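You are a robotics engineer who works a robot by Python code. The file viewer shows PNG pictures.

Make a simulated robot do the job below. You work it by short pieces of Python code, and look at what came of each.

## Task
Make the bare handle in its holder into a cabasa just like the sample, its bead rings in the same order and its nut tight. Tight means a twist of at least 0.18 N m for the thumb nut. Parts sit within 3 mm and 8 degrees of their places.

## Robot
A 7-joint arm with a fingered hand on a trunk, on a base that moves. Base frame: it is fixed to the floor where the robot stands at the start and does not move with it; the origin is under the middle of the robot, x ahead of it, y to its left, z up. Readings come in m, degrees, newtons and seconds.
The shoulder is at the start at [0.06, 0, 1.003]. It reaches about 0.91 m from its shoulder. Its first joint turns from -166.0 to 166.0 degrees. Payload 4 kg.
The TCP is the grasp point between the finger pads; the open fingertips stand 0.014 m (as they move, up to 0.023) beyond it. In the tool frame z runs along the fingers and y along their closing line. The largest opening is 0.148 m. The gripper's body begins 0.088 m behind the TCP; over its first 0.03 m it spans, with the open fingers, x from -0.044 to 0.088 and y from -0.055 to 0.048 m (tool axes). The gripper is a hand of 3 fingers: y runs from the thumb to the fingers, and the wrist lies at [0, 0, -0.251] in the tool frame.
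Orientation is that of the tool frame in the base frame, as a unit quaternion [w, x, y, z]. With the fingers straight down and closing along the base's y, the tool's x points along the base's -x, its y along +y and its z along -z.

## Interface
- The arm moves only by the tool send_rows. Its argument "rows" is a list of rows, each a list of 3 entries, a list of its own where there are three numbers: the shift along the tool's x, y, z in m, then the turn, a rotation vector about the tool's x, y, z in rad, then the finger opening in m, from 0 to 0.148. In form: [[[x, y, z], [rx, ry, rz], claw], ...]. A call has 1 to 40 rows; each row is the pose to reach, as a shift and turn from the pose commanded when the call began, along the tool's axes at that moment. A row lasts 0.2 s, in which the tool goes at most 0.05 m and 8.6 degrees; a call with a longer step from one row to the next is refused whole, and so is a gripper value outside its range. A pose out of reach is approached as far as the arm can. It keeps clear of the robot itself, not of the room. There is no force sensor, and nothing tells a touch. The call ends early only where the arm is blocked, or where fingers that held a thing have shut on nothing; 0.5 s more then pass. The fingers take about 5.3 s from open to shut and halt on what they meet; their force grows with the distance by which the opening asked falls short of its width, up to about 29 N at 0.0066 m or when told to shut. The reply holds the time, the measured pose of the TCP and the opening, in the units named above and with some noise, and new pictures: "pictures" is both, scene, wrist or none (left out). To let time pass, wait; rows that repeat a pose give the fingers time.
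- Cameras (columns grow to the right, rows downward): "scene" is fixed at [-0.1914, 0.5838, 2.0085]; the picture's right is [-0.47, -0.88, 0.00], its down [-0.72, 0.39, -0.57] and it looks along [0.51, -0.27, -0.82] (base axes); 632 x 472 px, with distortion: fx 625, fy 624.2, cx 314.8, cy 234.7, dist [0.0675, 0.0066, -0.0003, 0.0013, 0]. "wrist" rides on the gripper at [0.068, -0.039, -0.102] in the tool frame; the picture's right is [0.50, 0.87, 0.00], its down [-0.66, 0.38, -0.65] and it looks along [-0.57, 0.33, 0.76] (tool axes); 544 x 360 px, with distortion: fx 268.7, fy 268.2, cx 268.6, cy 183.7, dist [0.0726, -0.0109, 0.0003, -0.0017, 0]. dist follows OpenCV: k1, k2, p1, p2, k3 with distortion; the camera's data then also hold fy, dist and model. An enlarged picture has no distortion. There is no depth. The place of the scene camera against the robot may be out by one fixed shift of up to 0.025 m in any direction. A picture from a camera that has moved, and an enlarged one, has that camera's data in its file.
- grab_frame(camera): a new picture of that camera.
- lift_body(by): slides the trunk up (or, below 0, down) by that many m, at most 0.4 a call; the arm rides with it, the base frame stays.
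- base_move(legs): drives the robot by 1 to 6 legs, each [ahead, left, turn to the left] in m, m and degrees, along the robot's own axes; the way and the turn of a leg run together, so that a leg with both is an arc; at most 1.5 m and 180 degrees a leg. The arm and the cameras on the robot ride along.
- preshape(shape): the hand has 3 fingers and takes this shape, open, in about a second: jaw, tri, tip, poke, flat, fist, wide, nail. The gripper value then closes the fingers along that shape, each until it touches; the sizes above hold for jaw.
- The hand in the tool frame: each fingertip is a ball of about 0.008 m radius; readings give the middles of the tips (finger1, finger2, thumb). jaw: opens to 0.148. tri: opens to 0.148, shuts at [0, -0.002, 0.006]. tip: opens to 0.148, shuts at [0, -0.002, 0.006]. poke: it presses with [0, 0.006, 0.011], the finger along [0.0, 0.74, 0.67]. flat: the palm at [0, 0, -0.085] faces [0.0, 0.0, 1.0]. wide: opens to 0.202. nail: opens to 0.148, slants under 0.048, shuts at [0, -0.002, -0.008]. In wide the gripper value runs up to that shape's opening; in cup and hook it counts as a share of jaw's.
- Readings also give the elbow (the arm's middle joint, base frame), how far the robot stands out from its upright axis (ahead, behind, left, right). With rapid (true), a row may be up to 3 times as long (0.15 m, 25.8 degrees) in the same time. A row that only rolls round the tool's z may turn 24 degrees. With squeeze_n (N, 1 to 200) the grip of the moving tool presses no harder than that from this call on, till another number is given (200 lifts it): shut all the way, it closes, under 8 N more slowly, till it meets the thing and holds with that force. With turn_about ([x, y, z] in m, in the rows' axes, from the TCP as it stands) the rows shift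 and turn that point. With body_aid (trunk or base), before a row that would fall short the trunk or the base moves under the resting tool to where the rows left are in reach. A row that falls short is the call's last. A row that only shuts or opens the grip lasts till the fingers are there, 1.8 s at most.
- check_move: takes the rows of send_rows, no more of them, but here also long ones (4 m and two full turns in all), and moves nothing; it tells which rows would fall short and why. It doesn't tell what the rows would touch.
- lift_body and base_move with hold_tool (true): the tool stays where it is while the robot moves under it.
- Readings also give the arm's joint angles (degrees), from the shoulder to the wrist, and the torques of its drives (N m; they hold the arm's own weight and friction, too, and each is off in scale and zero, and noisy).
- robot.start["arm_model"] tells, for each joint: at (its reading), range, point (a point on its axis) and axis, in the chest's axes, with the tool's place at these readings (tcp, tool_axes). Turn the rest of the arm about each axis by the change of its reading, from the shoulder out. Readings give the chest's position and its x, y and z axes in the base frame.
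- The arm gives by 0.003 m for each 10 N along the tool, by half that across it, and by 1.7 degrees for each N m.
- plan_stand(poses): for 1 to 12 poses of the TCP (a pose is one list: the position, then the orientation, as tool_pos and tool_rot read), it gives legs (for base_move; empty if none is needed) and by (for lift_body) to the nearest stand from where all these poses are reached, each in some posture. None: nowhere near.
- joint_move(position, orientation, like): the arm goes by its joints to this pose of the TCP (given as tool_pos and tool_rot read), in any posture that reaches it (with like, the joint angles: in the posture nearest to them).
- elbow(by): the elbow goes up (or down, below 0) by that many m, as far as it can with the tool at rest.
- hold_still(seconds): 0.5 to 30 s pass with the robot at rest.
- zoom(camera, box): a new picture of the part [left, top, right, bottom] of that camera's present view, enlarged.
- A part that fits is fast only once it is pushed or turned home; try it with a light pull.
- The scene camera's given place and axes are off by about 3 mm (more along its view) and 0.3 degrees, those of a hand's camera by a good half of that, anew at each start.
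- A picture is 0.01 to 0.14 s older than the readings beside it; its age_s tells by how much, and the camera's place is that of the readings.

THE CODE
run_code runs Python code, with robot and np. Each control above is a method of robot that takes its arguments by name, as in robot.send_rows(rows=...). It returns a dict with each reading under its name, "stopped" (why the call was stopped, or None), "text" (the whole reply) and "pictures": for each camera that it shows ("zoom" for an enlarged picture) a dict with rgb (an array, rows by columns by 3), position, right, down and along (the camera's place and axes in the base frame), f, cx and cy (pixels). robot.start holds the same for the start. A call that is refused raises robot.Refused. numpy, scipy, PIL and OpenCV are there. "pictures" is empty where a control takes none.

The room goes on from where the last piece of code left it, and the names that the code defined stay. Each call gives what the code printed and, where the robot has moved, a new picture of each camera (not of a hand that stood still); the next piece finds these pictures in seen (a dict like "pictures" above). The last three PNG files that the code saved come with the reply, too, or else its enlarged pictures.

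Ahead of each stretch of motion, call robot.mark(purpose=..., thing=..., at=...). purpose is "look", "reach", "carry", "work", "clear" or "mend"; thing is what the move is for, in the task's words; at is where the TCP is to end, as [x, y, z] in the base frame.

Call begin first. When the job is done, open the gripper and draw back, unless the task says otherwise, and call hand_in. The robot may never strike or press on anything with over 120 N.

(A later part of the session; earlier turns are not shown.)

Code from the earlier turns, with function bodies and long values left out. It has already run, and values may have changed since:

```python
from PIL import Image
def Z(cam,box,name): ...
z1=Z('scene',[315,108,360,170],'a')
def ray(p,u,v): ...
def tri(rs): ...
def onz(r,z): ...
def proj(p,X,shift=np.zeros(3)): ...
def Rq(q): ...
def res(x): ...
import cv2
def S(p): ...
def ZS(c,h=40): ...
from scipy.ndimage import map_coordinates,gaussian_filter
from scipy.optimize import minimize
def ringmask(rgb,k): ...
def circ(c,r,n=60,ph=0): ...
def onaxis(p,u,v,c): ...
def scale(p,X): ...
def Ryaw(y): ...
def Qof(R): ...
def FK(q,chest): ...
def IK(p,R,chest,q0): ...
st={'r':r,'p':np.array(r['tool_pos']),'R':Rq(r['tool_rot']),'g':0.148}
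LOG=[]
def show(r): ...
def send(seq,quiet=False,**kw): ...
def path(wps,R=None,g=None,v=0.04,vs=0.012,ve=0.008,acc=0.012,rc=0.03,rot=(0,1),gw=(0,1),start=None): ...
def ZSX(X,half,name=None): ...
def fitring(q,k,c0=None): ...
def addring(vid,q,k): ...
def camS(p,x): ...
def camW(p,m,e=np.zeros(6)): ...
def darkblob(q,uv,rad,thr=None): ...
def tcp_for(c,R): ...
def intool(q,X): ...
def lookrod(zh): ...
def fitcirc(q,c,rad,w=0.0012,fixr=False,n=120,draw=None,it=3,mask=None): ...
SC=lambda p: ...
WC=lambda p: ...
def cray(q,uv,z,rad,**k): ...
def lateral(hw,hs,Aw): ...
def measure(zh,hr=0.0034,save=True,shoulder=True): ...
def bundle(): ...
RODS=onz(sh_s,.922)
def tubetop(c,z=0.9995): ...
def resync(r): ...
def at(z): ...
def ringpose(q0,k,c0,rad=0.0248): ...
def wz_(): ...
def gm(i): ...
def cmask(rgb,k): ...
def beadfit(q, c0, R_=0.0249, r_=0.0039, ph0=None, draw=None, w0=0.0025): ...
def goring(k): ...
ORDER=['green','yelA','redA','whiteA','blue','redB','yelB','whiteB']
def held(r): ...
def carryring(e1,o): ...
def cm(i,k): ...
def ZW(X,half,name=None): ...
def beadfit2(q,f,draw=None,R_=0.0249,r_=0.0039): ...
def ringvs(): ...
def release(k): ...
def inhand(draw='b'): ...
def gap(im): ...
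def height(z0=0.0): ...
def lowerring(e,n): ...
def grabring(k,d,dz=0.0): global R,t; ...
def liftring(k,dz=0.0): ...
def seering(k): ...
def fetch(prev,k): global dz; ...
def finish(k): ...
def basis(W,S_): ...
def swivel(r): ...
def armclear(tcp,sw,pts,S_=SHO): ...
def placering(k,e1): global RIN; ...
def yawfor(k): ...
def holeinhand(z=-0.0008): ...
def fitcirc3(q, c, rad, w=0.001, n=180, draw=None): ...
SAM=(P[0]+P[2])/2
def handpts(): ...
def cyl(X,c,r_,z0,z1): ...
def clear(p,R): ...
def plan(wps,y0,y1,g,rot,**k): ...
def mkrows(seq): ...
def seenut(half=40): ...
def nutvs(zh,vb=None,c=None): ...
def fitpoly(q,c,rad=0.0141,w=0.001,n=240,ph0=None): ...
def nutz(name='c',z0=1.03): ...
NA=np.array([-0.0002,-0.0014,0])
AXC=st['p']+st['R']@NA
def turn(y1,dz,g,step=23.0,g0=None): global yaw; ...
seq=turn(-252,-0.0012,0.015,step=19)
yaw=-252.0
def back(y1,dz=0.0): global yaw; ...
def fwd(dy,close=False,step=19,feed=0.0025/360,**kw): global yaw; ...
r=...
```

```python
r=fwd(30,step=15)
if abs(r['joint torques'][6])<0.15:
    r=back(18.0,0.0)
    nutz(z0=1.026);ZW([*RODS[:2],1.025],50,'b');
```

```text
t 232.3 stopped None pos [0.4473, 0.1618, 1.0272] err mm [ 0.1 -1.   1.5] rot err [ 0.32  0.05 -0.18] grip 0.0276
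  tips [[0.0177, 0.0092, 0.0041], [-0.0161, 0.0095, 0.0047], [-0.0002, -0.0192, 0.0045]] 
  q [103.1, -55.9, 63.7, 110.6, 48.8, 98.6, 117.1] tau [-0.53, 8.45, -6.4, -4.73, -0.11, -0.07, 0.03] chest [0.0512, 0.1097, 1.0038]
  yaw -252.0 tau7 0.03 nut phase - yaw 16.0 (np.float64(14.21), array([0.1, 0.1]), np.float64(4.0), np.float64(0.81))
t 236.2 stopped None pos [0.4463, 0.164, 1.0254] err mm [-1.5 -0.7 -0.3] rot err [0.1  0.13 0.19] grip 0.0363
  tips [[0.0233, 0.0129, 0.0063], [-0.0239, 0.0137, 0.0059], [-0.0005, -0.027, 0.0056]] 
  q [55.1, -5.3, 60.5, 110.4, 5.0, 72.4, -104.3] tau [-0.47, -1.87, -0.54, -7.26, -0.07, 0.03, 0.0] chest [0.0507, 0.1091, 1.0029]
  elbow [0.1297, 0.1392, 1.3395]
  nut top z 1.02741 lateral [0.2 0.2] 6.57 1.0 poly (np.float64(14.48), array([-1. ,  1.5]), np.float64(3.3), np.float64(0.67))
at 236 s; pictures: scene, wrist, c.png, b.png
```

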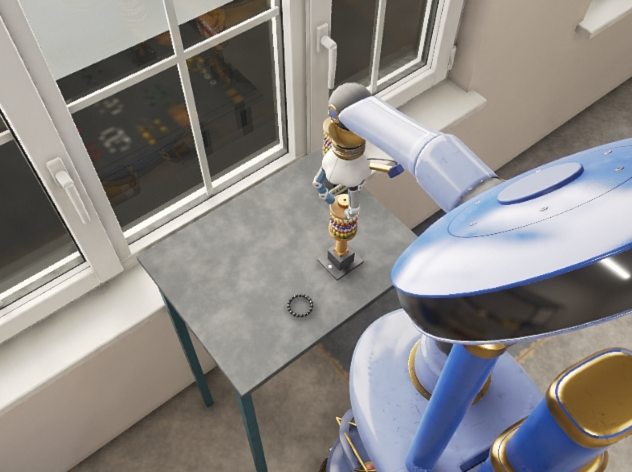

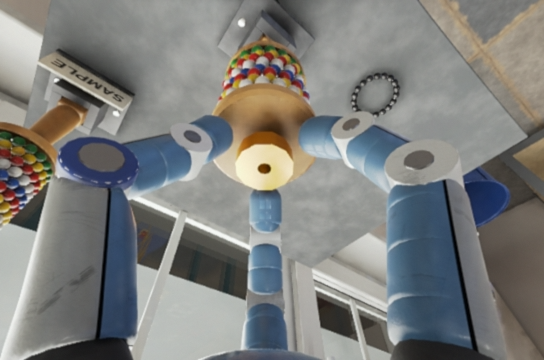

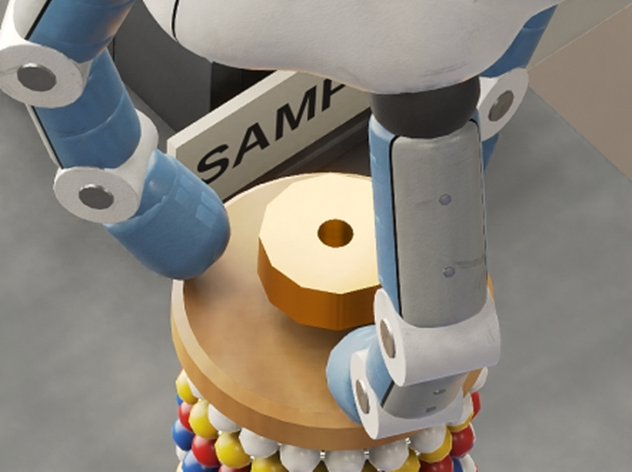

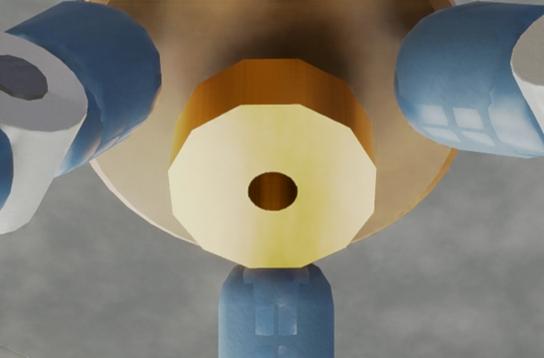

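```python
def fwd(dy,close=False,step=23,feed=0.001/360,up=0.0,**kw):
    global yaw
    seq=([(st['p'],st['R'],0.015)] if close else [])+turn(yaw-dy,-dy*feed,0.015,step=step)
    if up:seq=[(st['p']+[0,0,up],st['R'],st['g'])]+[(p+[0,0,up],R_,g) for p,R_,g in seq]
    r=send(seq,**kw);yaw-=dy
    q0=ZW([*RODS[:2],1.025],50,'b');q=WC(q0);q2=dict(q);q2['rgb']=q['rgb'][...,1:2];g=q0['tp']+q0['tR']@NA
    uv=darkblob(q2,proj(q,g),50)[0];f=fitpoly(q,onz(ray(q,*uv),g[2]));st['slip']=(f[3]-yaw)%30;print('  yaw',yaw,'tau7',r['joint torques'][6],'nut phase - yaw',round((f[3]-yaw)%30,1),f[1:]);return r
r=fwd(270,close=True,up=0.001)
if abs(r['joint torques'][6])<0.15 and abs(st['slip']-16)<2.5:
    r=back(18.0,0.0)
    nutz(z0=1.026);
```

```text
t 240.9 stopped None pos [0.4455, 0.1613, 1.0255] err mm [-1.7 -1.5 -0.5] rot err [ 0.19 -0.13 -0.02] grip 0.0273
  tips [[0.0162, 0.009, 0.0057], [-0.0161, 0.009, 0.0049], [0.0002, -0.0188, 0.0048]] 
  q [102.7, -55.8, 63.5, 110.8, 48.6, 98.4, 117.2] tau [-0.02, 8.84, -8.07, -5.59, -0.03, -0.02, 0.07] chest [0.0501, 0.1091, 1.0041]
  yaw -252.0 tau7 0.07 nut phase - yaw 16.7 (np.float64(14.23), array([ 0.1, -0.2]), np.float64(4.7), np.float64(0.82))
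t 245.3 stopped None pos [0.4474, 0.163, 1.0278] err mm [-0.4 -1.7  1.8] rot err [0.21 0.15 0.17] grip 0.0373
  tips [[0.0228, 0.0127, 0.0059], [-0.0231, 0.0133, 0.0057], [-0.0001, -0.0273, 0.0058]] 
  q [50.7, -4.8, 56.4, 110.1, 4.6, 72.7, -103.8] tau [-0.03, -2.43, -0.27, -7.22, -0.02, 0.02, 0.1] chest [0.0499, 0.1102, 1.0028]
  elbow [0.1287, 0.1336, 1.3421]
  nut top z 1.0267 lateral [0.2 0.2] 6.55 1.0 poly (np.float64(13.93), array([ 0.2, -0.8]), np.float64(4.6), np.float64(0.71))
at 245 s; pictures: scene, wrist, b.png, c.png
```

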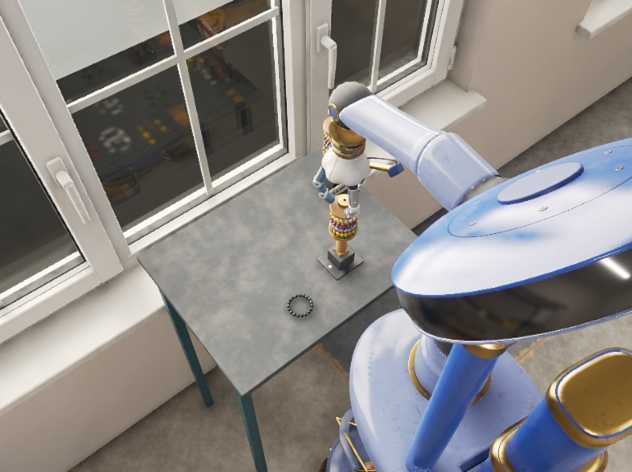

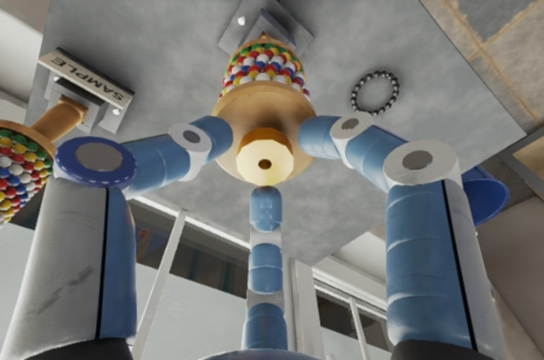

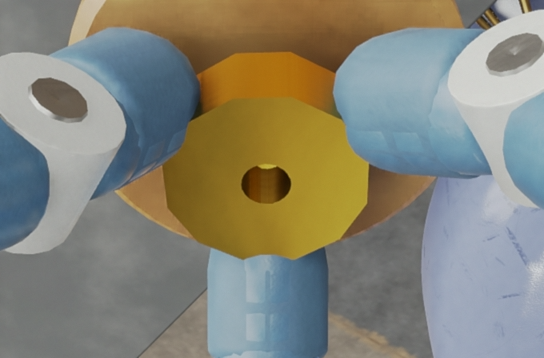

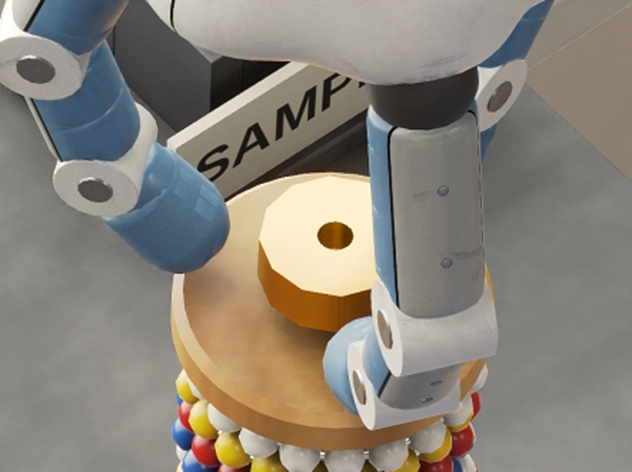

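```python
def free(r):return abs(r['joint torques'][6]-0.04)<0.1 and abs(st['slip']-16.3)<2.5 and not r['stopped']
r=fwd(90,close=True)
for i in range(2):
    if free(r):r=fwd(90)
if free(r):
    r=back(18.0,0.0)
    nutz(z0=1.026);
```

```text
t 247.3 stopped None pos [0.449, 0.1619, 1.0263] err mm [-0.7 -2.1  0.6] rot err [-0.16 -0.03 -0.18] grip 0.0267
  tips [[0.0166, 0.0097, 0.0051], [-0.0156, 0.0087, 0.005], [-0.0001, -0.0203, 0.0048]] 
  q [68.1, -8.1, 71.1, 110.0, 7.9, 72.7, -17.4] tau [-0.58, -0.24, -1.32, -7.9, 0.0, -0.31, 0.05] chest [0.0499, 0.1103, 1.003]
  yaw -72.0 tau7 0.05 nut phase - yaw 17.6 (np.float64(14.14), array([-0.1,  0.5]), np.float64(5.6), np.float64(0.78))
t 248.6 stopped None pos [0.4483, 0.1597, 1.0257] err mm [-0.8 -2.4  0.2] rot err [ 0.11  0.02 -0.39] grip 0.0266
  tips [[0.0166, 0.0097, 0.0051], [-0.0156, 0.0087, 0.005], [-0.0001, -0.0203, 0.0048]] 
  q [89.1, -30.0, 73.9, 110.1, 29.2, 80.5, 49.4] tau [-0.08, 4.34, -4.49, -6.23, -0.02, -0.21, 0.07] chest [0.0498, 0.1101, 1.0027]
  yaw -162.0 tau7 0.07 nut phase - yaw 17.0 (np.float64(14.18), array([0.5, 0.5]), np.float64(5.0), np.float64(0.8))
t 249.9 stopped None pos [0.4455, 0.1606, 1.0255] err mm [-1.7 -2.2  0.3] rot err [ 0.14 -0.39  0.14] grip 0.0263
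  tips [[0.0168, 0.008, 0.0045], [-0.0156, 0.0087, 0.005], [-0.0001, -0.0203, 0.0048]] 
  q [101.4, -53.6, 64.6, 111.0, 47.4, 96.2, 118.6] tau [0.27, 8.27, -6.14, -4.76, -0.1, -0.32, 0.03] chest [0.0511, 0.1102, 1.004]
  yaw -252.0 tau7 0.03 nut phase - yaw 18.1 (np.float64(14.17), array([0.1, 0.1]), np.float64(6.1), np.float64(0.81))
t 253.8 stopped None pos [0.4468, 0.1631, 1.0255] err mm [-1.  -1.6  0.3] rot err [0.34 0.05 0.19] grip 0.0394
  tips [[0.0221, 0.0143, 0.0058], [-0.0226, 0.0132, 0.005], [0.0004, -0.0276, 0.0055]] 
  q [50.7, -4.6, 56.5, 110.3, 4.4, 72.4, -103.8] tau [-0.39, -2.39, -0.41, -7.28, -0.05, 0.15, 0.16] chest [0.0512, 0.1102, 1.0035]
  elbow [0.1293, 0.1368, 1.3409]
  nut top z 1.02582 lateral [0.2 0.2] 6.56 1.0 poly (np.float64(14.06), array([ 0.1, -0.1]), np.float64(5.8), np.float64(0.76))
at 254 s; pictures: scene, wrist, b.png, c.png
```

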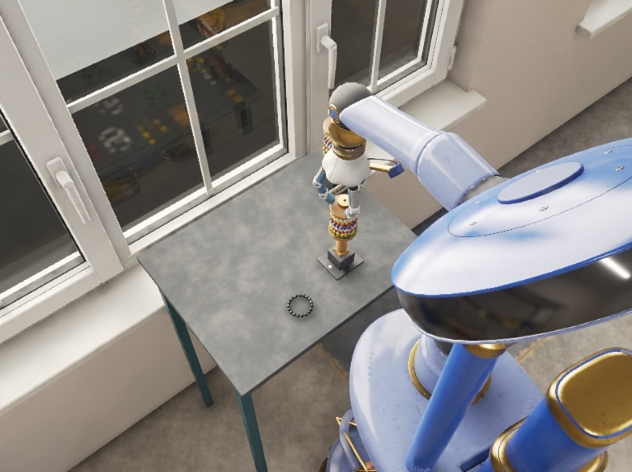

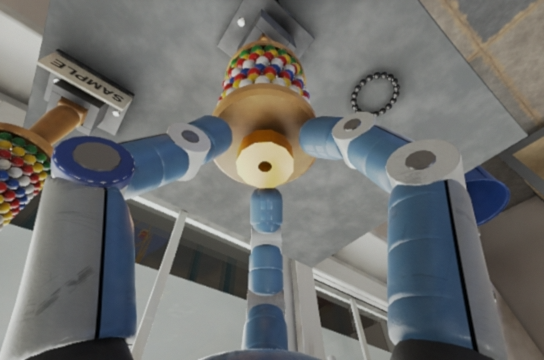

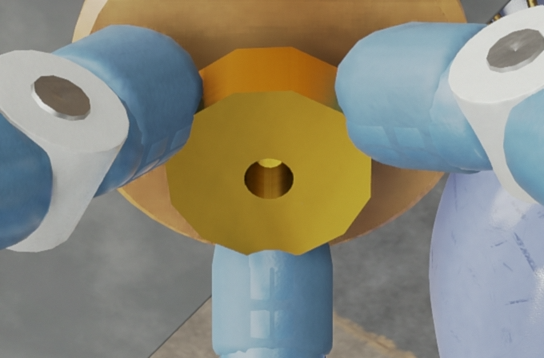

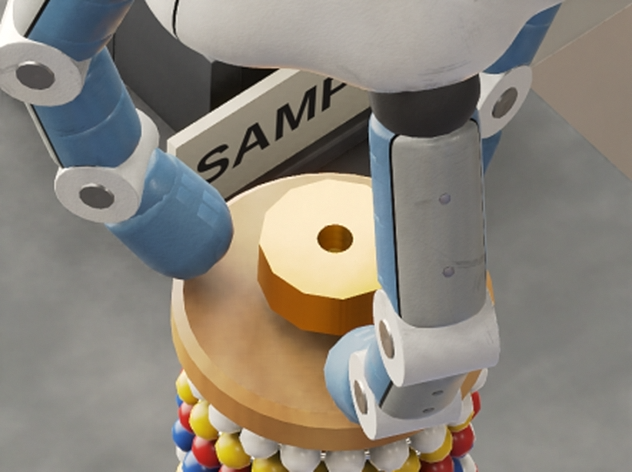

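```python
def free(r):return abs(r['joint torques'][6]-0.04)<0.1 and abs(st['slip']-17.8)<2.2 and not r['stopped']
r=fwd(45,close=True)
for i in range(5):
    if free(r):r=fwd(45)
```

```text
t 255.3 stopped None pos [0.4477, 0.1621, 1.0261] err mm [-1.2 -2.6  1. ] rot err [ 0.11 -0.03 -0.07] grip 0.0284
  tips [[0.0167, 0.0087, 0.0055], [-0.0163, 0.0088, 0.0039], [-0.0003, -0.0189, 0.0051]] 
  q [57.9, -5.9, 62.8, 110.4, 5.6, 72.2, -59.8] tau [-0.47, -2.03, -1.14, -7.06, 0.07, -0.04, -0.02] chest [0.0499, 0.1077, 1.0021]
  yaw -27.0 tau7 -0.02 nut phase - yaw 18.6 (np.float64(14.22), array([-0.3,  0. ]), np.float64(21.6), np.float64(0.84))
t 256.2 stopped None pos [0.4481, 0.1636, 1.0257] err mm [-1.6 -0.4  0.7] rot err [-0.16 -0.03 -0.18] grip 0.0278
  tips [[0.0167, 0.0087, 0.0055], [-0.0163, 0.0088, 0.0039], [-0.0007, -0.0197, 0.0051]] 
  q [67.7, -8.0, 70.8, 110.2, 7.9, 72.6, -17.4] tau [-0.09, 0.11, -1.22, -8.24, -0.02, -0.25, 0.04] chest [0.0499, 0.1081, 1.0026]
  yaw -72.0 tau7 0.04 nut phase - yaw 18.2 (np.float64(14.2), array([-0.3,  0.5]), np.float64(6.2), np.float64(0.84))
t 257.1 stopped None pos [0.4485, 0.1618, 1.0246] err mm [-1.3 -1.1 -0.2] rot err [ 0.04  0.16 -0.33] grip 0.0278
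  tips [[0.0161, 0.0097, 0.0051], [-0.0163, 0.0088, 0.0039], [0.0, -0.0181, 0.005]] 
  q [79.2, -15.9, 75.9, 110.2, 15.9, 74.5, 19.1] tau [-0.57, 1.8, -2.74, -7.95, 0.03, -0.17, 0.02] chest [0.0499, 0.1077, 1.0025]
  yaw -117.0 tau7 0.02 nut phase - yaw 17.4 (np.float64(14.2), array([0. , 0.7]), np.float64(20.4), np.float64(0.8))
t 258.4 stopped None pos [0.4483, 0.1613, 1.0248] err mm [-0.8 -0.8  0.1] rot err [ 0.19  0.26 -0.17] grip 0.0288
  tips [[0.0171, 0.0099, 0.0057], [-0.0176, 0.0094, 0.0024], [-0.0004, -0.0201, 0.0048]] 
  q [87.8, -28.1, 74.5, 110.3, 27.5, 79.3, 51.2] tau [-0.27, 4.54, -4.36, -7.51, -0.03, 0.08, 0.06] chest [0.0511, 0.1094, 1.0035]
  yaw -162.0 tau7 0.06 nut phase - yaw 5.6 (np.float64(14.03), array([-1.1, -1.9]), np.float64(23.6), np.float64(0.23))
at 258 s; pictures: scene, wrist, b.png
```

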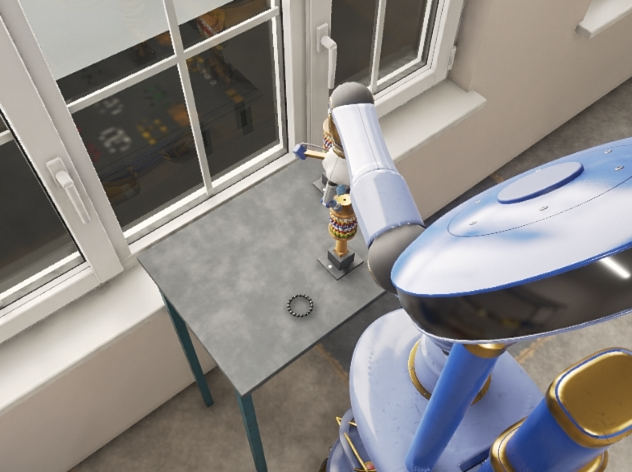

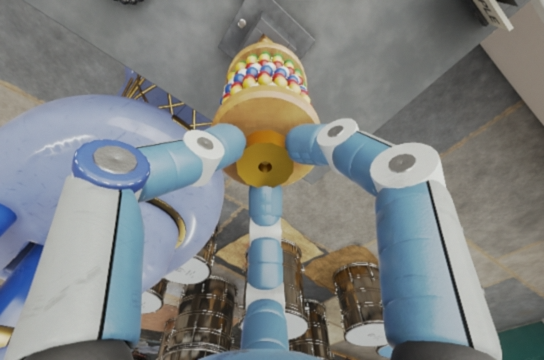

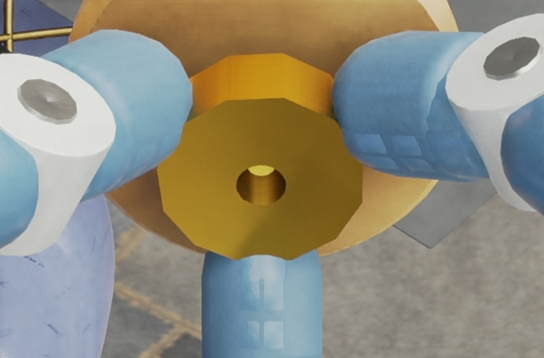

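```python
def nutang(name='b'):
    q0=ZW([*RODS[:2],1.025],50,name);q=WC(q0);g=np.array([*RODS[:2],1.0255]);best=None
    for dx in (-.001,0,.001):
        for dy in (-.001,0,.001):
            f=fitpoly(q,g+[dx,dy,0],w=0.0012);f=fitpoly(q,f[0],w=0.0007)
            if best is None or f[4]>best[4]:best=f
    print('  nut angle',best[3],'rel',round((best[3]-yaw)%30,1),best[1],best[2],best[4]);return best[3]
nutang()
t7=np.array([l[2]['joint torques'][6] for l in LOG[:-20]]);print('tau7 zero',t7.mean(),t7.std())
c=ZSX([*RODS[:2],1.025],22,'c');print(fitpoly(SC(c),np.array([*RODS[:2],1.0255])))
def tight(dy,step=6,**kw):
    global yaw
    r=send(turn(yaw-dy,0,0.0,step=step),**kw);yaw-=dy;nutang();return r
r=send([(st['p'],st['R'],0.0)],squeeze_n=24);nutang()
r=tight(10)
```

```text
nut angle 5.6 rel 17.6 14.12 [0.4 0.5] 0.87
tau7 zero 0.027757009345794396 0.03925255896688152
(array([0.4486, 0.1614, 1.0255]), np.float64(14.09), array([ 1.2, -1.4]), np.float64(5.4), np.float64(0.37))
t 259.0 stopped None pos [0.447, 0.1607, 1.0255] err mm [-2.1 -1.4  0.8] rot err [ 0.19  0.26 -0.05] grip 0.0281
  tips [[0.0158, 0.009, 0.0036], [-0.0164, 0.0087, 0.0034], [-0.0002, -0.0191, 0.0055]] 
  q [87.8, -28.1, 74.5, 110.4, 27.5, 79.3, 51.2] tau [-0.23, 4.47, -4.54, -7.72, 0.04, -0.12, 0.08] chest [0.0511, 0.1094, 1.0035]
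  nut angle 5.5 rel 17.5 14.12 [0.3 0.6] 0.8
t 259.8 stopped None pos [0.4476, 0.1628, 1.0248] err mm [-1.2  0.8  0.1] rot err [ 0.11  0.12 -0.2 ] grip 0.0284
  tips [[0.0158, 0.009, 0.0036], [-0.0164, 0.0087, 0.0034], [-0.0002, -0.0191, 0.0055]] 
  q [89.4, -31.4, 73.4, 110.4, 30.4, 81.1, 58.2] tau [0.19, 5.12, -5.24, -7.58, 0.07, -0.03, 0.0] chest [0.0511, 0.1095, 1.0032]
  nut angle 26.1 rel 18.1 14.16 [0.  0.4] 0.78
at 260 s; pictures: scene, wrist, c.png, b.png
```

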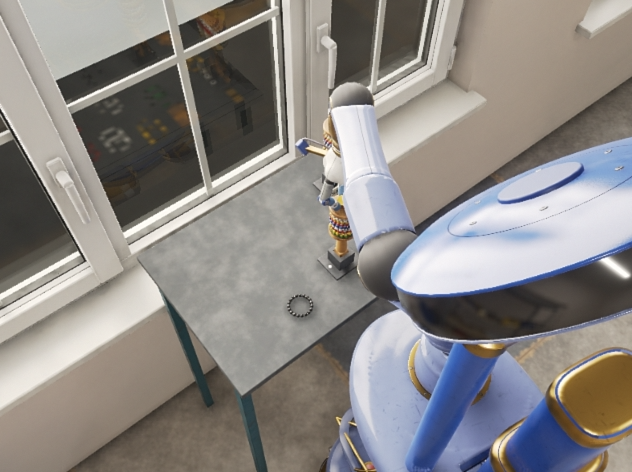

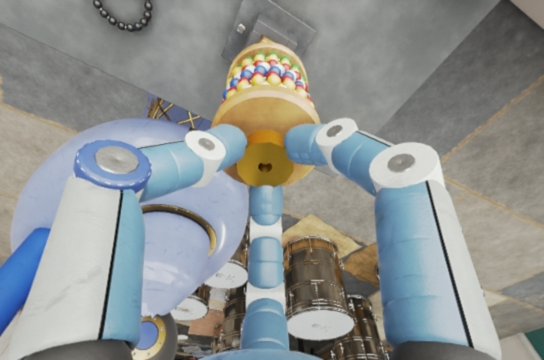

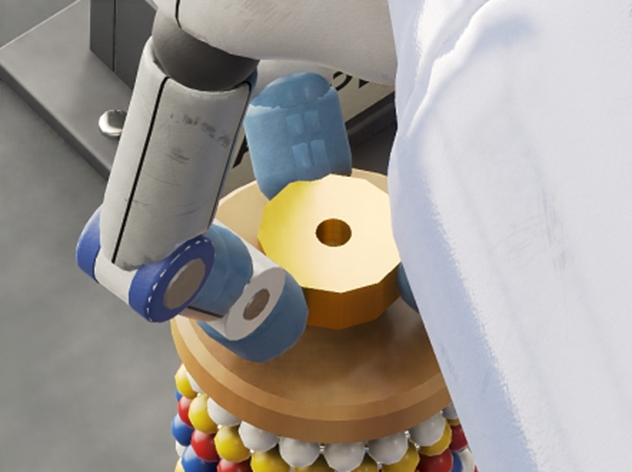

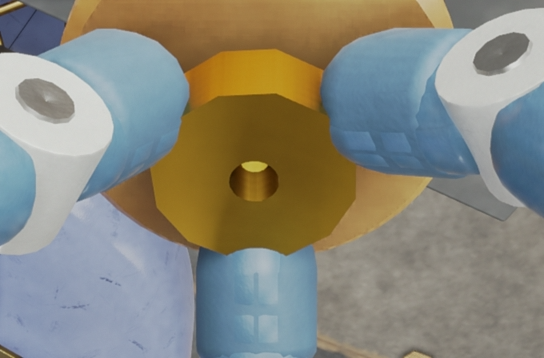

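```python
def tight(dy,step=14,feed=0.0,**kw):
    global yaw
    r=send(turn(yaw-dy,-dy*feed,0.0,step=step),**kw);yaw-=dy;st['slip']=(nutang()-yaw)%30;print('  yaw',yaw,'tau7',r['joint torques'][6]);return r
def free(r):return abs(r['joint torques'][6]-0.03)<0.1 and abs(st['slip']-18)<2.2 and not r['stopped']
r=tight(40,squeeze_n=12)
if free(r):r=tight(40)
if free(r):
    r=back(21.0,0.0)
    nutz(z0=1.0255);
```

```text
t 260.8 stopped None pos [0.4468, 0.1614, 1.0247] err mm [-1.1 -0.7 -0. ] rot err [ 0.25  0.05 -0.05] grip 0.0272
  tips [[0.0174, 0.0089, 0.0051], [-0.0168, 0.0095, 0.0044], [0.0002, -0.0197, 0.0047]] 
  q [95.4, -42.5, 69.4, 110.6, 39.4, 87.9, 88.0] tau [-0.59, 6.32, -6.65, -6.47, 0.03, 0.08, 0.14] chest [0.0511, 0.1093, 1.0031]
  nut angle 16.3 rel 18.3 14.01 [0.4 0.2] 0.79
  yaw -212.0 tau7 0.14
at 261 s; pictures: scene, wrist, b.png
```

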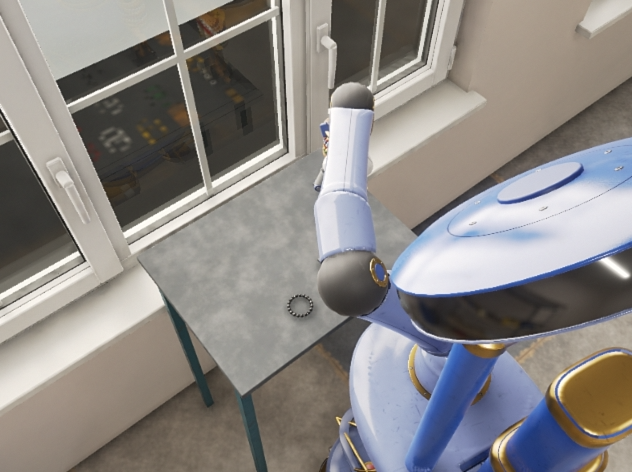

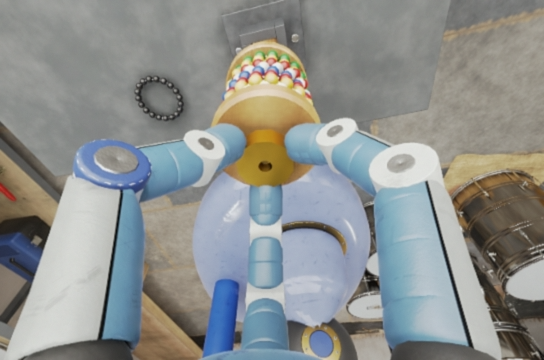

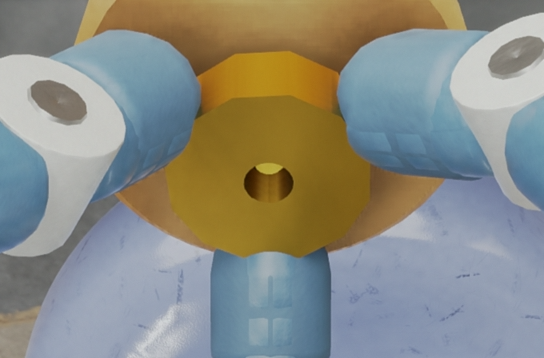

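```python
r=tight(20,step=10)
if free(r):r=tight(20,step=10)
if free(r):
    r=back(21.0,0.0)
    nutz(z0=1.0255);
```

```text
t 261.6 stopped None pos [0.4463, 0.1613, 1.0244] err mm [-1.2 -1.1 -0.3] rot err [ 0.16 -0.2   0.15] grip 0.0276
  tips [[0.0168, 0.0105, 0.0042], [-0.0171, 0.0085, 0.0042], [0.0002, -0.0197, 0.0047]] 
  q [97.9, -47.2, 67.5, 110.8, 42.9, 91.2, 103.8] tau [0.46, 7.08, -6.5, -5.75, -0.01, -0.04, 0.05] chest [0.0511, 0.1095, 1.0032]
  nut angle 26.3 rel 18.3 13.99 [ 0.2 -0. ] 0.82
  yaw -232.0 tau7 0.05
t 262.3 stopped None pos [0.4458, 0.1613, 1.026] err mm [-1.4 -1.5  1.3] rot err [-0.07 -0.09 -0.02] grip 0.0276
  tips [[0.0168, 0.0105, 0.0042], [-0.0169, 0.009, 0.0055], [0.0002, -0.0197, 0.0047]] 
  q [100.9, -52.7, 65.1, 110.8, 46.6, 95.5, 119.6] tau [0.36, 8.72, -7.1, -5.51, 0.0, -0.17, 0.01] chest [0.0511, 0.1094, 1.0033]
  nut angle 6.3 rel 18.3 14.0 [0.1 0.1] 0.84
  yaw -252.0 tau7 0.01
t 266.5 stopped None pos [0.4464, 0.1629, 1.0245] err mm [-1.4 -1.7 -0.2] rot err [ 0.36 -0.05  0.2 ] grip 0.0392
  tips [[0.0226, 0.0127, 0.0055], [-0.024, 0.0134, 0.0059], [0.0007, -0.0266, 0.0049]] 
  q [49.3, -4.9, 55.1, 110.7, 4.6, 72.0, -107.0] tau [-0.15, -2.68, 0.06, -7.29, -0.04, 0.08, 0.09] chest [0.0511, 0.1092, 1.0036]
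  elbow [0.1291, 0.1318, 1.3423]
  nut top z 1.02511 lateral [0.2 0.2] 6.56 1.0 poly (np.float64(14.12), array([0.1, 0.2]), np.float64(6.3), np.float64(0.84))
at 266 s; pictures: scene, wrist, b.png, c.png
```

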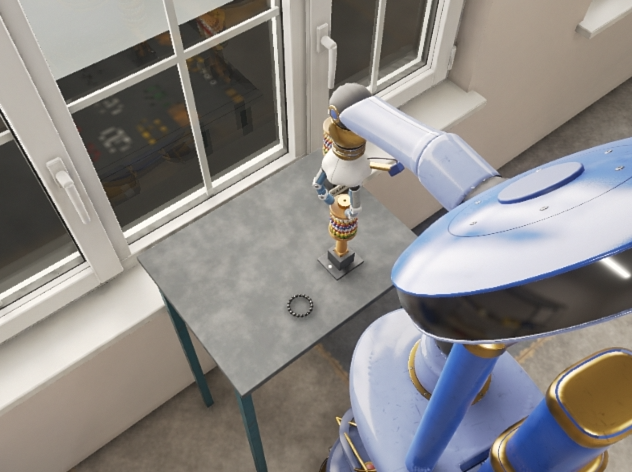

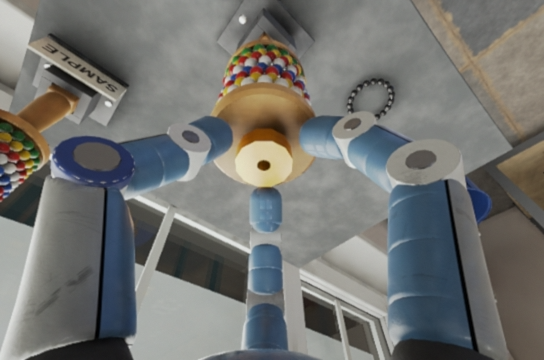

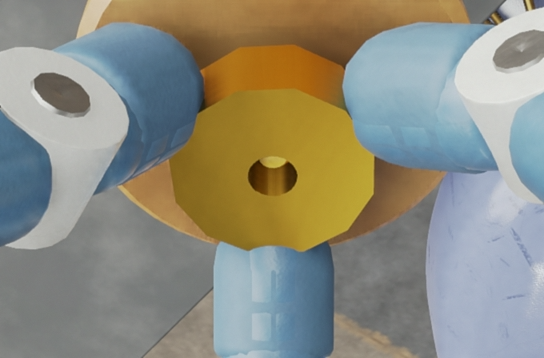

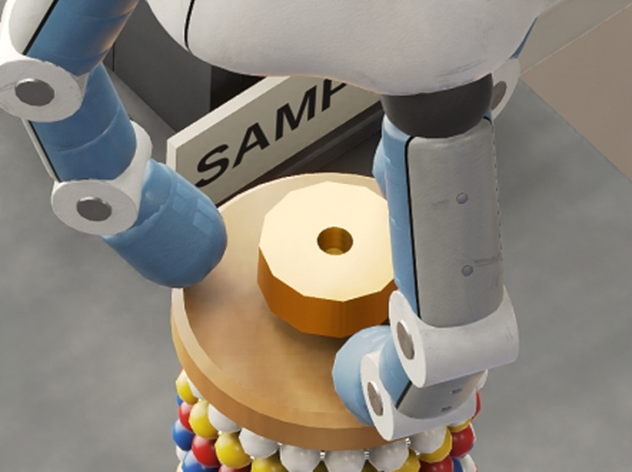

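```python
c=ZSX([*RODS[:2],1.015],18);qs=SC(c)
D=fitcirc(qs,[*RODS[:2],1.009],.028,w=.0008,draw='a');print(D,onaxis(qs,*proj(qs,D[0]),RODS))
c2=ZSX([*SAM[:2],1.015],17,'c');Q=SC(z1);D2=fitcirc(Q,[*SAM[:2],1.008],.028,w=.0008,draw='b');print(D2,onaxis(Q,*proj(Q,D2[0]),SAM))
X=fitcirc(Q,onz(ray(Q,312,88),1.0255),.0033,w=.0008);print(X,onaxis(Q,*proj(Q,X[0]),SAM))
```

```text
(array([0.4479, 0.1611, 1.009 ]), np.float64(0.027917273304663343), 0.7647058823529411) (np.float64(1.009519117459126), array([ 0.0002,  0.0004, -0.    ]))
(array([0.6497, 0.065 , 1.008 ]), np.float64(0.028080994009515147), 0.9587628865979382) (np.float64(1.009339068927456), array([ 0.0002,  0.0002, -0.    ]))
(array([0.6485, 0.0657, 1.0255]), np.float64(0.0032355521278428874), 1.0) (np.float64(1.0254754349035617), array([0.0002, 0.0002, 0.    ]))
at 266 s; pictures: a.png, c.png, b.png
```

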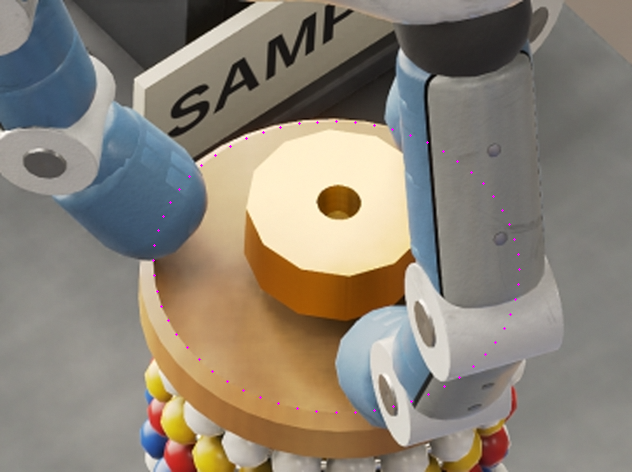

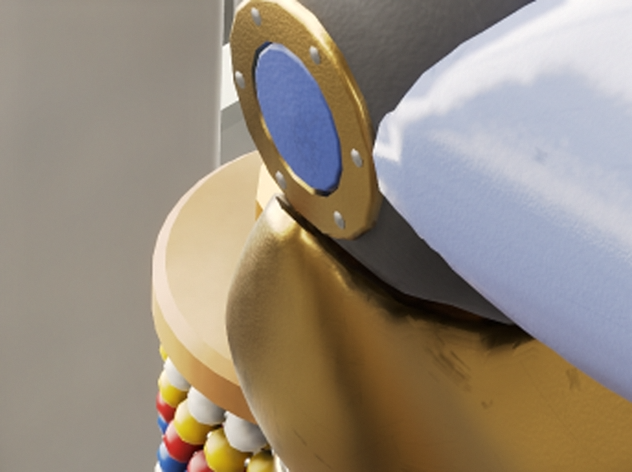

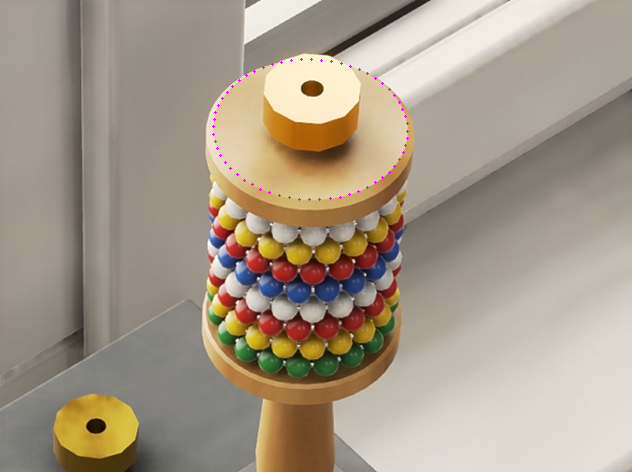

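```python
def free(r):return abs(r['joint torques'][6]-0.03)<0.125 and abs(st['slip']-15.8)<2.2 and not r['stopped']
r=send([(st['p']+[0,0,0.0003],st['R'],0.0)],quiet=True,squeeze_n=12) if False else None
r=send([(st['p'],st['R'],0.0)]+turn(yaw-45,0,0.0,step=15),squeeze_n=12);yaw-=45;st['slip']=(nutang()-yaw)%30
for i in range(4):
    if free(r):r=tight(45,step=15)
```

```text
t 268.6 stopped None pos [0.4476, 0.1635, 1.0255] err mm [-1.2 -1.3  0.8] rot err [ 0.06 -0.25 -0.24] grip 0.0235
  tips [[0.0167, 0.009, 0.0057], [-0.0148, 0.0086, 0.0054], [-0.001, -0.0198, 0.0061]] 
  q [56.7, -5.9, 61.8, 110.5, 5.4, 72.1, -62.5] tau [-0.1, -2.64, -1.25, -8.28, 0.07, -0.04, 0.04] chest [0.05, 0.1091, 1.0027]
  nut angle 22.6 rel 16.6 14.07 [-0.1  0.2] 0.86
t 269.6 stopped None pos [0.4478, 0.1627, 1.0253] err mm [-1.9 -1.4  0.6] rot err [ 0.03 -0.16 -0.06] grip 0.0237
  tips [[0.0167, 0.009, 0.0057], [-0.0148, 0.0086, 0.0054], [-0.001, -0.0198, 0.0061]] 
  q [66.4, -7.7, 69.8, 110.4, 7.5, 72.4, -20.0] tau [0.16, -0.5, -1.19, -8.6, -0.01, 0.01, 0.09] chest [0.0505, 0.1085, 1.0033]
  nut angle 7.9 rel 16.9 14.08 [-0.5  0.5] 0.86
  yaw -69.0 tau7 0.09
t 270.7 stopped None pos [0.4479, 0.161, 1.0256] err mm [-1.9 -2.   0.9] rot err [ 0.    0.   -0.08] grip 0.0237
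  tips [[0.0167, 0.0091, 0.0049], [-0.0162, 0.0095, 0.005], [-0.001, -0.0198, 0.0061]] 
  q [77.7, -14.7, 75.3, 110.3, 14.8, 74.2, 17.1] tau [-0.66, 1.02, -2.74, -7.74, 0.08, -0.16, 0.16] chest [0.0511, 0.1092, 1.0028]
  nut angle 23.7 rel 17.7 14.03 [-0.   0.4] 0.89
  yaw -114.0 tau7 0.16
at 271 s; pictures: scene, wrist, b.png
```

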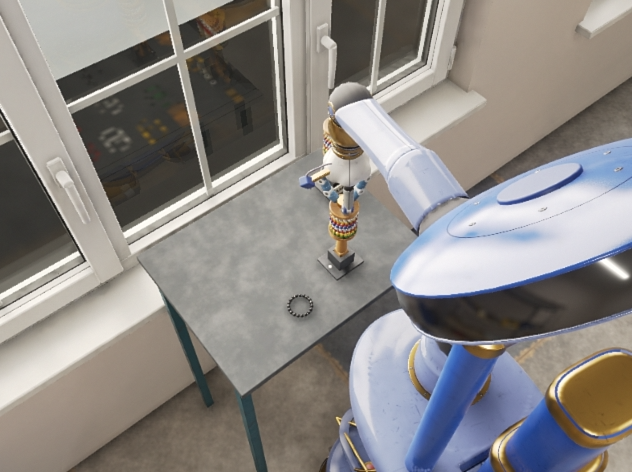

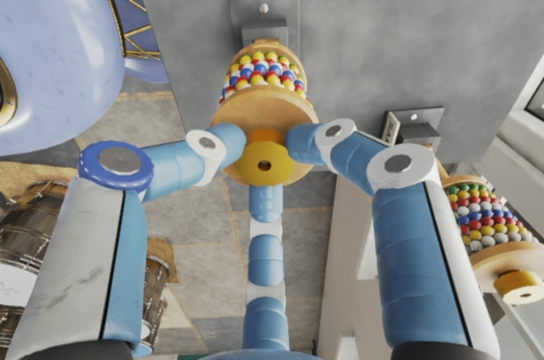

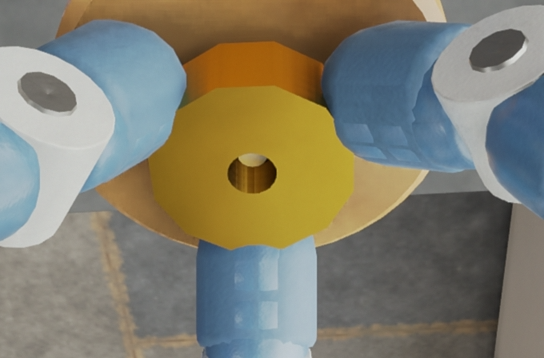

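```python
for i in range(3):
    r=tight(15,step=7.5)
    if r['joint torques'][6]>0.27 or abs(st['slip']-17)>5:break
```

```text
t 271.4 stopped None pos [0.4489, 0.1607, 1.025] err mm [-0.8 -2.   0.3] rot err [0.05 0.15 0.18] grip 0.0237
  tips [[0.0173, 0.0088, 0.005], [-0.0146, 0.009, 0.0047], [-0.001, -0.0198, 0.0061]] 
  q [81.5, -17.8, 76.4, 110.0, 17.9, 75.2, 28.3] tau [0.19, 1.77, -2.93, -8.44, 0.12, -0.39, 0.24] chest [0.051, 0.1095, 1.0028]
  nut angle 10.4 rel 19.4 13.95 [0.3 0.7] 0.87
  yaw -129.0 tau7 0.24
t 272.3 stopped None pos [0.4484, 0.1606, 1.025] err mm [-1.  -1.8  0.3] rot err [0.   0.   0.11] grip 0.0238
  tips [[0.0173, 0.0088, 0.005], [-0.0146, 0.009, 0.0047], [-0.001, -0.0198, 0.0061]] 
  q [84.5, -22.8, 75.6, 110.2, 22.7, 76.9, 38.3] tau [0.34, 3.56, -3.88, -8.44, 0.06, -0.62, 0.31] chest [0.0509, 0.1093, 1.003]
  nut angle 28.3 rel 22.3 13.98 [0.3 0.5] 0.85
  yaw -144.0 tau7 0.31
at 272 s; pictures: scene, wrist, b.png
```

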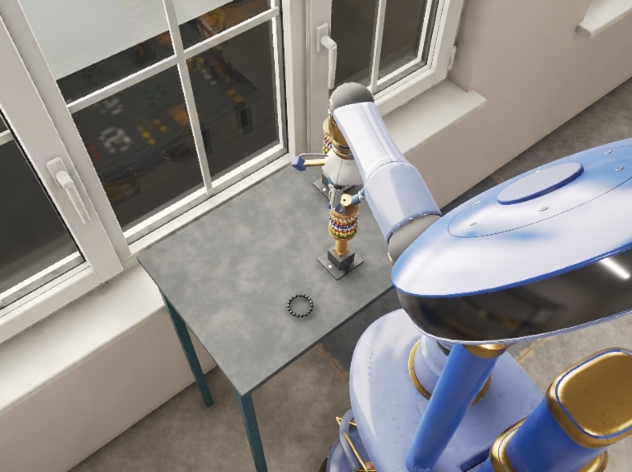

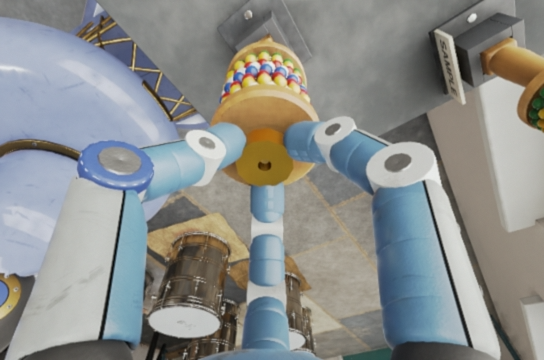

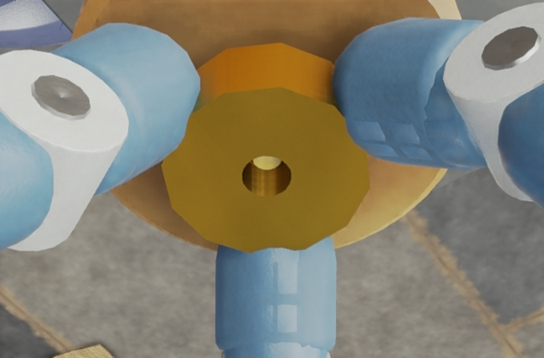

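```python
r=tight(8,step=4)
T7=[r['joint torques'][6]]+[robot.hold_still(seconds=0.5)['joint torques'][6] for i in range(2)];print(T7,np.mean(T7)-0.028)
```

```text
t 273.0 stopped None pos [0.4488, 0.162, 1.0253] err mm [-0.5 -0.3  0.6] rot err [-0.06  0.22  0.38] grip 0.0238
  tips [[0.0173, 0.0088, 0.005], [-0.0146, 0.009, 0.0047], [-0.001, -0.0198, 0.0061]] 
  q [85.8, -24.8, 75.2, 110.2, 24.6, 77.8, 43.9] tau [0.08, 3.36, -4.26, -7.77, 0.18, -0.38, 0.34] chest [0.051, 0.1094, 1.003]
  nut angle 20.2 rel 22.2 14.1 [0.2 0.4] 0.87
  yaw -152.0 tau7 0.34
[0.34, 0.27, 0.32] 0.28200000000000003
at 274 s; pictures: scene, wrist, b.png
```

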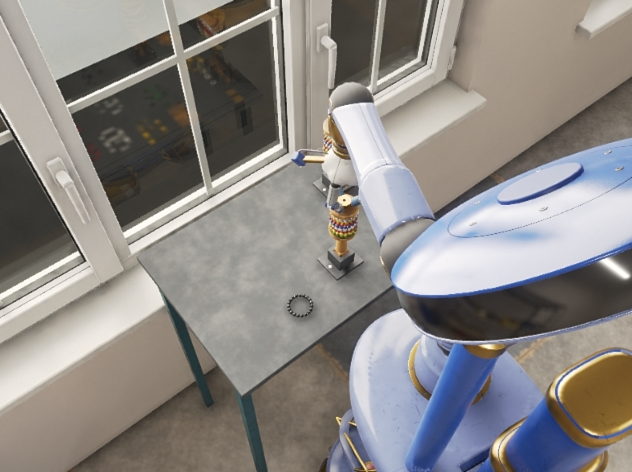

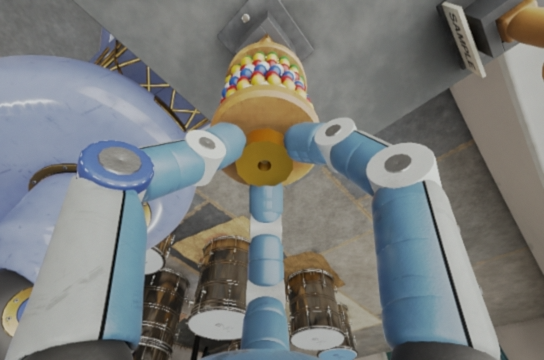

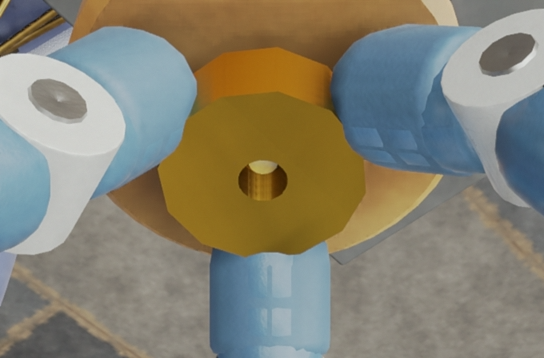

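```python
robot.mark(purpose='clear',thing='thumb nut',at=[0.449,0.162,1.11])
R=st['R'];s0=(st['p'].copy(),R,0.04)
r=send([s0]+path([st['p']+[0,0,0.085]],g=0.07,v=0.025,vs=0.008,start=s0))
vb=ZW([*RODS[:2],0.98],45,'b');c=ZSX([*RODS[:2],0.97],30,'c')
print(fitpoly(WC(vb),np.array([*RODS[:2],1.0247]),w=.0015))
```

```text
t 276.5 stopped None pos [0.4477, 0.1606, 1.1105] err mm [-1.6 -1.7  0.8] rot err [-0.03  0.11  0.13] grip 0.0686
  tips [[0.0366, 0.0211, 0.0062], [-0.0365, 0.0222, 0.0059], [0.0003, -0.043, 0.0061]] 
  q [84.9, -23.4, 70.2, 96.4, 21.9, 91.9, 46.2] tau [-0.01, 3.55, -3.33, -6.95, 0.0, 0.06, 0.12] chest [0.05, 0.1098, 1.0037]
(array([0.446 , 0.1627, 1.0247]), np.float64(14.08), array([ 0.8, -0.1]), np.float64(21.1), np.float64(0.69))
at 276 s; pictures: scene, wrist, b.png, c.png
```

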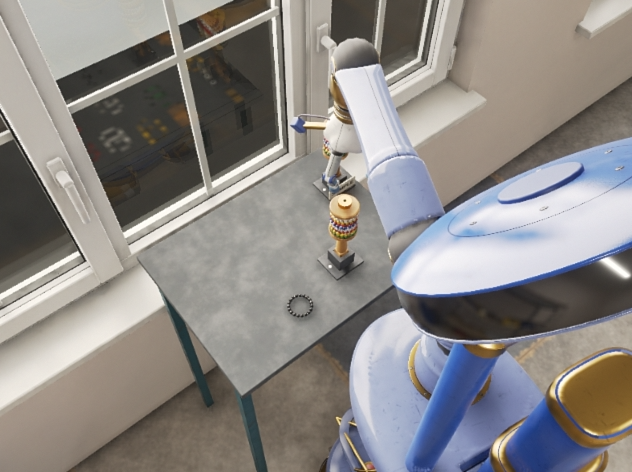

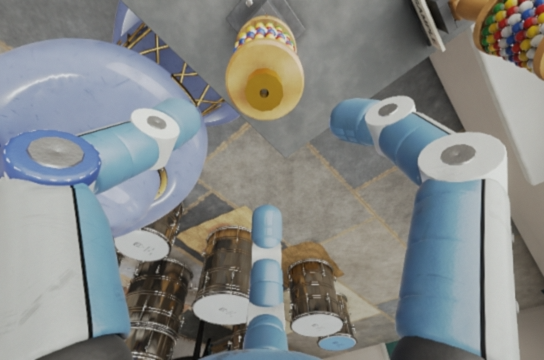

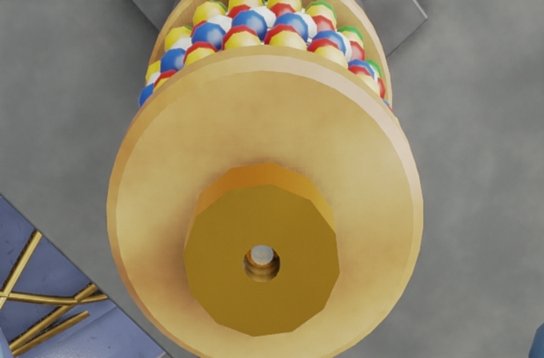

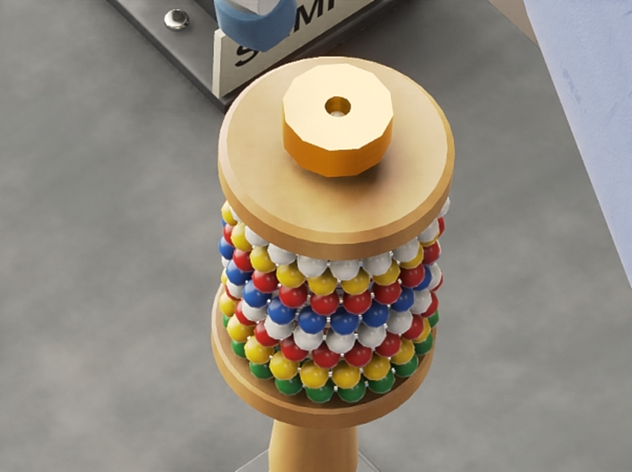

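```python
c=ZSX([*RODS[:2],0.962],20);q=SC(c)
img=gaussian_filter(q['rgb'].astype(float),(1.2,1.2,0));gy,gx=np.gradient(img,axis=(0,1));a=np.arange(28)*2*np.pi/28
tocam=(q['position']-RODS)[:2];az0=np.arctan2(tocam[1],tocam[0])
def outl(x,z):
    ph=x[2]/25;k0=np.round((az0-ph)/(2*np.pi/19));an=ph+(k0+np.arange(-4,5))*2*np.pi/19
    C=np.stack([x[0]/1e3+.0249*np.cos(an),x[1]/1e3+.0249*np.sin(an),0*an+z],1);d=C-q['position'];d/=np.linalg.norm(d,axis=1)[:,None]
    e1=np.cross(d,[0,0,1.]);e1/=np.linalg.norm(e1,axis=1)[:,None];e2=np.cross(d,e1)
    P=C[:,None]+.0039*(e1[:,None]*np.cos(a)[None,:,None]+e2[:,None]*np.sin(a)[None,:,None]);uv=proj(q,P);n=uv-proj(q,C)[:,None];n/=np.linalg.norm(n,axis=2)[...,None]
    m=(n[...,1]>0.05).ravel();return uv.reshape(-1,2)[m],n.reshape(-1,2)[m]
def cst(x,z):
    uv,n=outl(x,z);g=np.stack([map_coordinates(gx[...,j],[uv[:,1],uv[:,0]],order=1)*n[:,0]+map_coordinates(gy[...,j],[uv[:,1],uv[:,0]],order=1)*n[:,1] for j in range(3)],1);return -np.sqrt(np.linalg.norm(g,axis=1)).mean()
im=cv2.resize(q['rgb'],None,fx=2,fy=2,interpolation=cv2.INTER_CUBIC)
for i,k in enumerate(ORDER):
    z=0.936+0.008*i;gr=np.arange(-3,3.01,.5)
    x=min([(RODS[0]*1e3+u,RODS[1]*1e3+v,p) for u in gr for v in gr for p in np.arange(14)*2*np.pi/19/14*25],key=lambda x:cst(x,z))
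    f=minimize(cst,np.array(x),args=(z,),method='Nelder-Mead',options=dict(initial_simplex=np.vstack([x,x+0.3*np.eye(3)])));o=f.x[:2]-RODS[:2]*1e3;print(k,np.round(o,2),round(np.linalg.norm(o),2),round(-f.fun,2))
    for u in outl(f.x,z)[0]*2+.5:cv2.circle(im,(int(round(u[0])),int(round(u[1]))),1,(255,0,255),-1)
Image.fromarray(im).save('a.png')
c=ZSX([*RODS[:2],0.97],30);print('top disc',fitcirc3(SC(c),np.array([*RODS[:2],1.009]),.028));nutz(None,1.0247)
Z('scene',[130,100,440,400],'b');
```

```text
green [ 3.01 -3.33] 4.49 4.81
yelA [-1.6  -0.29] 1.62 5.01
redA [ 3.18 -3.93] 5.06 5.47
whiteA [-1.5  -0.82] 1.71 5.65
blue [-0.77  0.11] 0.78 5.02
redB [-0.89 -0.91] 1.27 4.54
yelB [-0.22 -0.66] 0.7 4.76
whiteB [-1.48 -1.24] 1.93 4.64
top disc (array([0.4479, 0.1609, 1.009 ]), np.float64(0.028014510764217057), array([-0.2236, -0.6194]), np.float64(0.9012345679012346))
  nut top z 1.02483 lateral [0.2 0.4] 6.56 1.0 poly (np.float64(14.08), array([ 0. , -0.1]), np.float64(21.3), np.float64(1.0))
at 276 s; pictures: a.png, b.png
```

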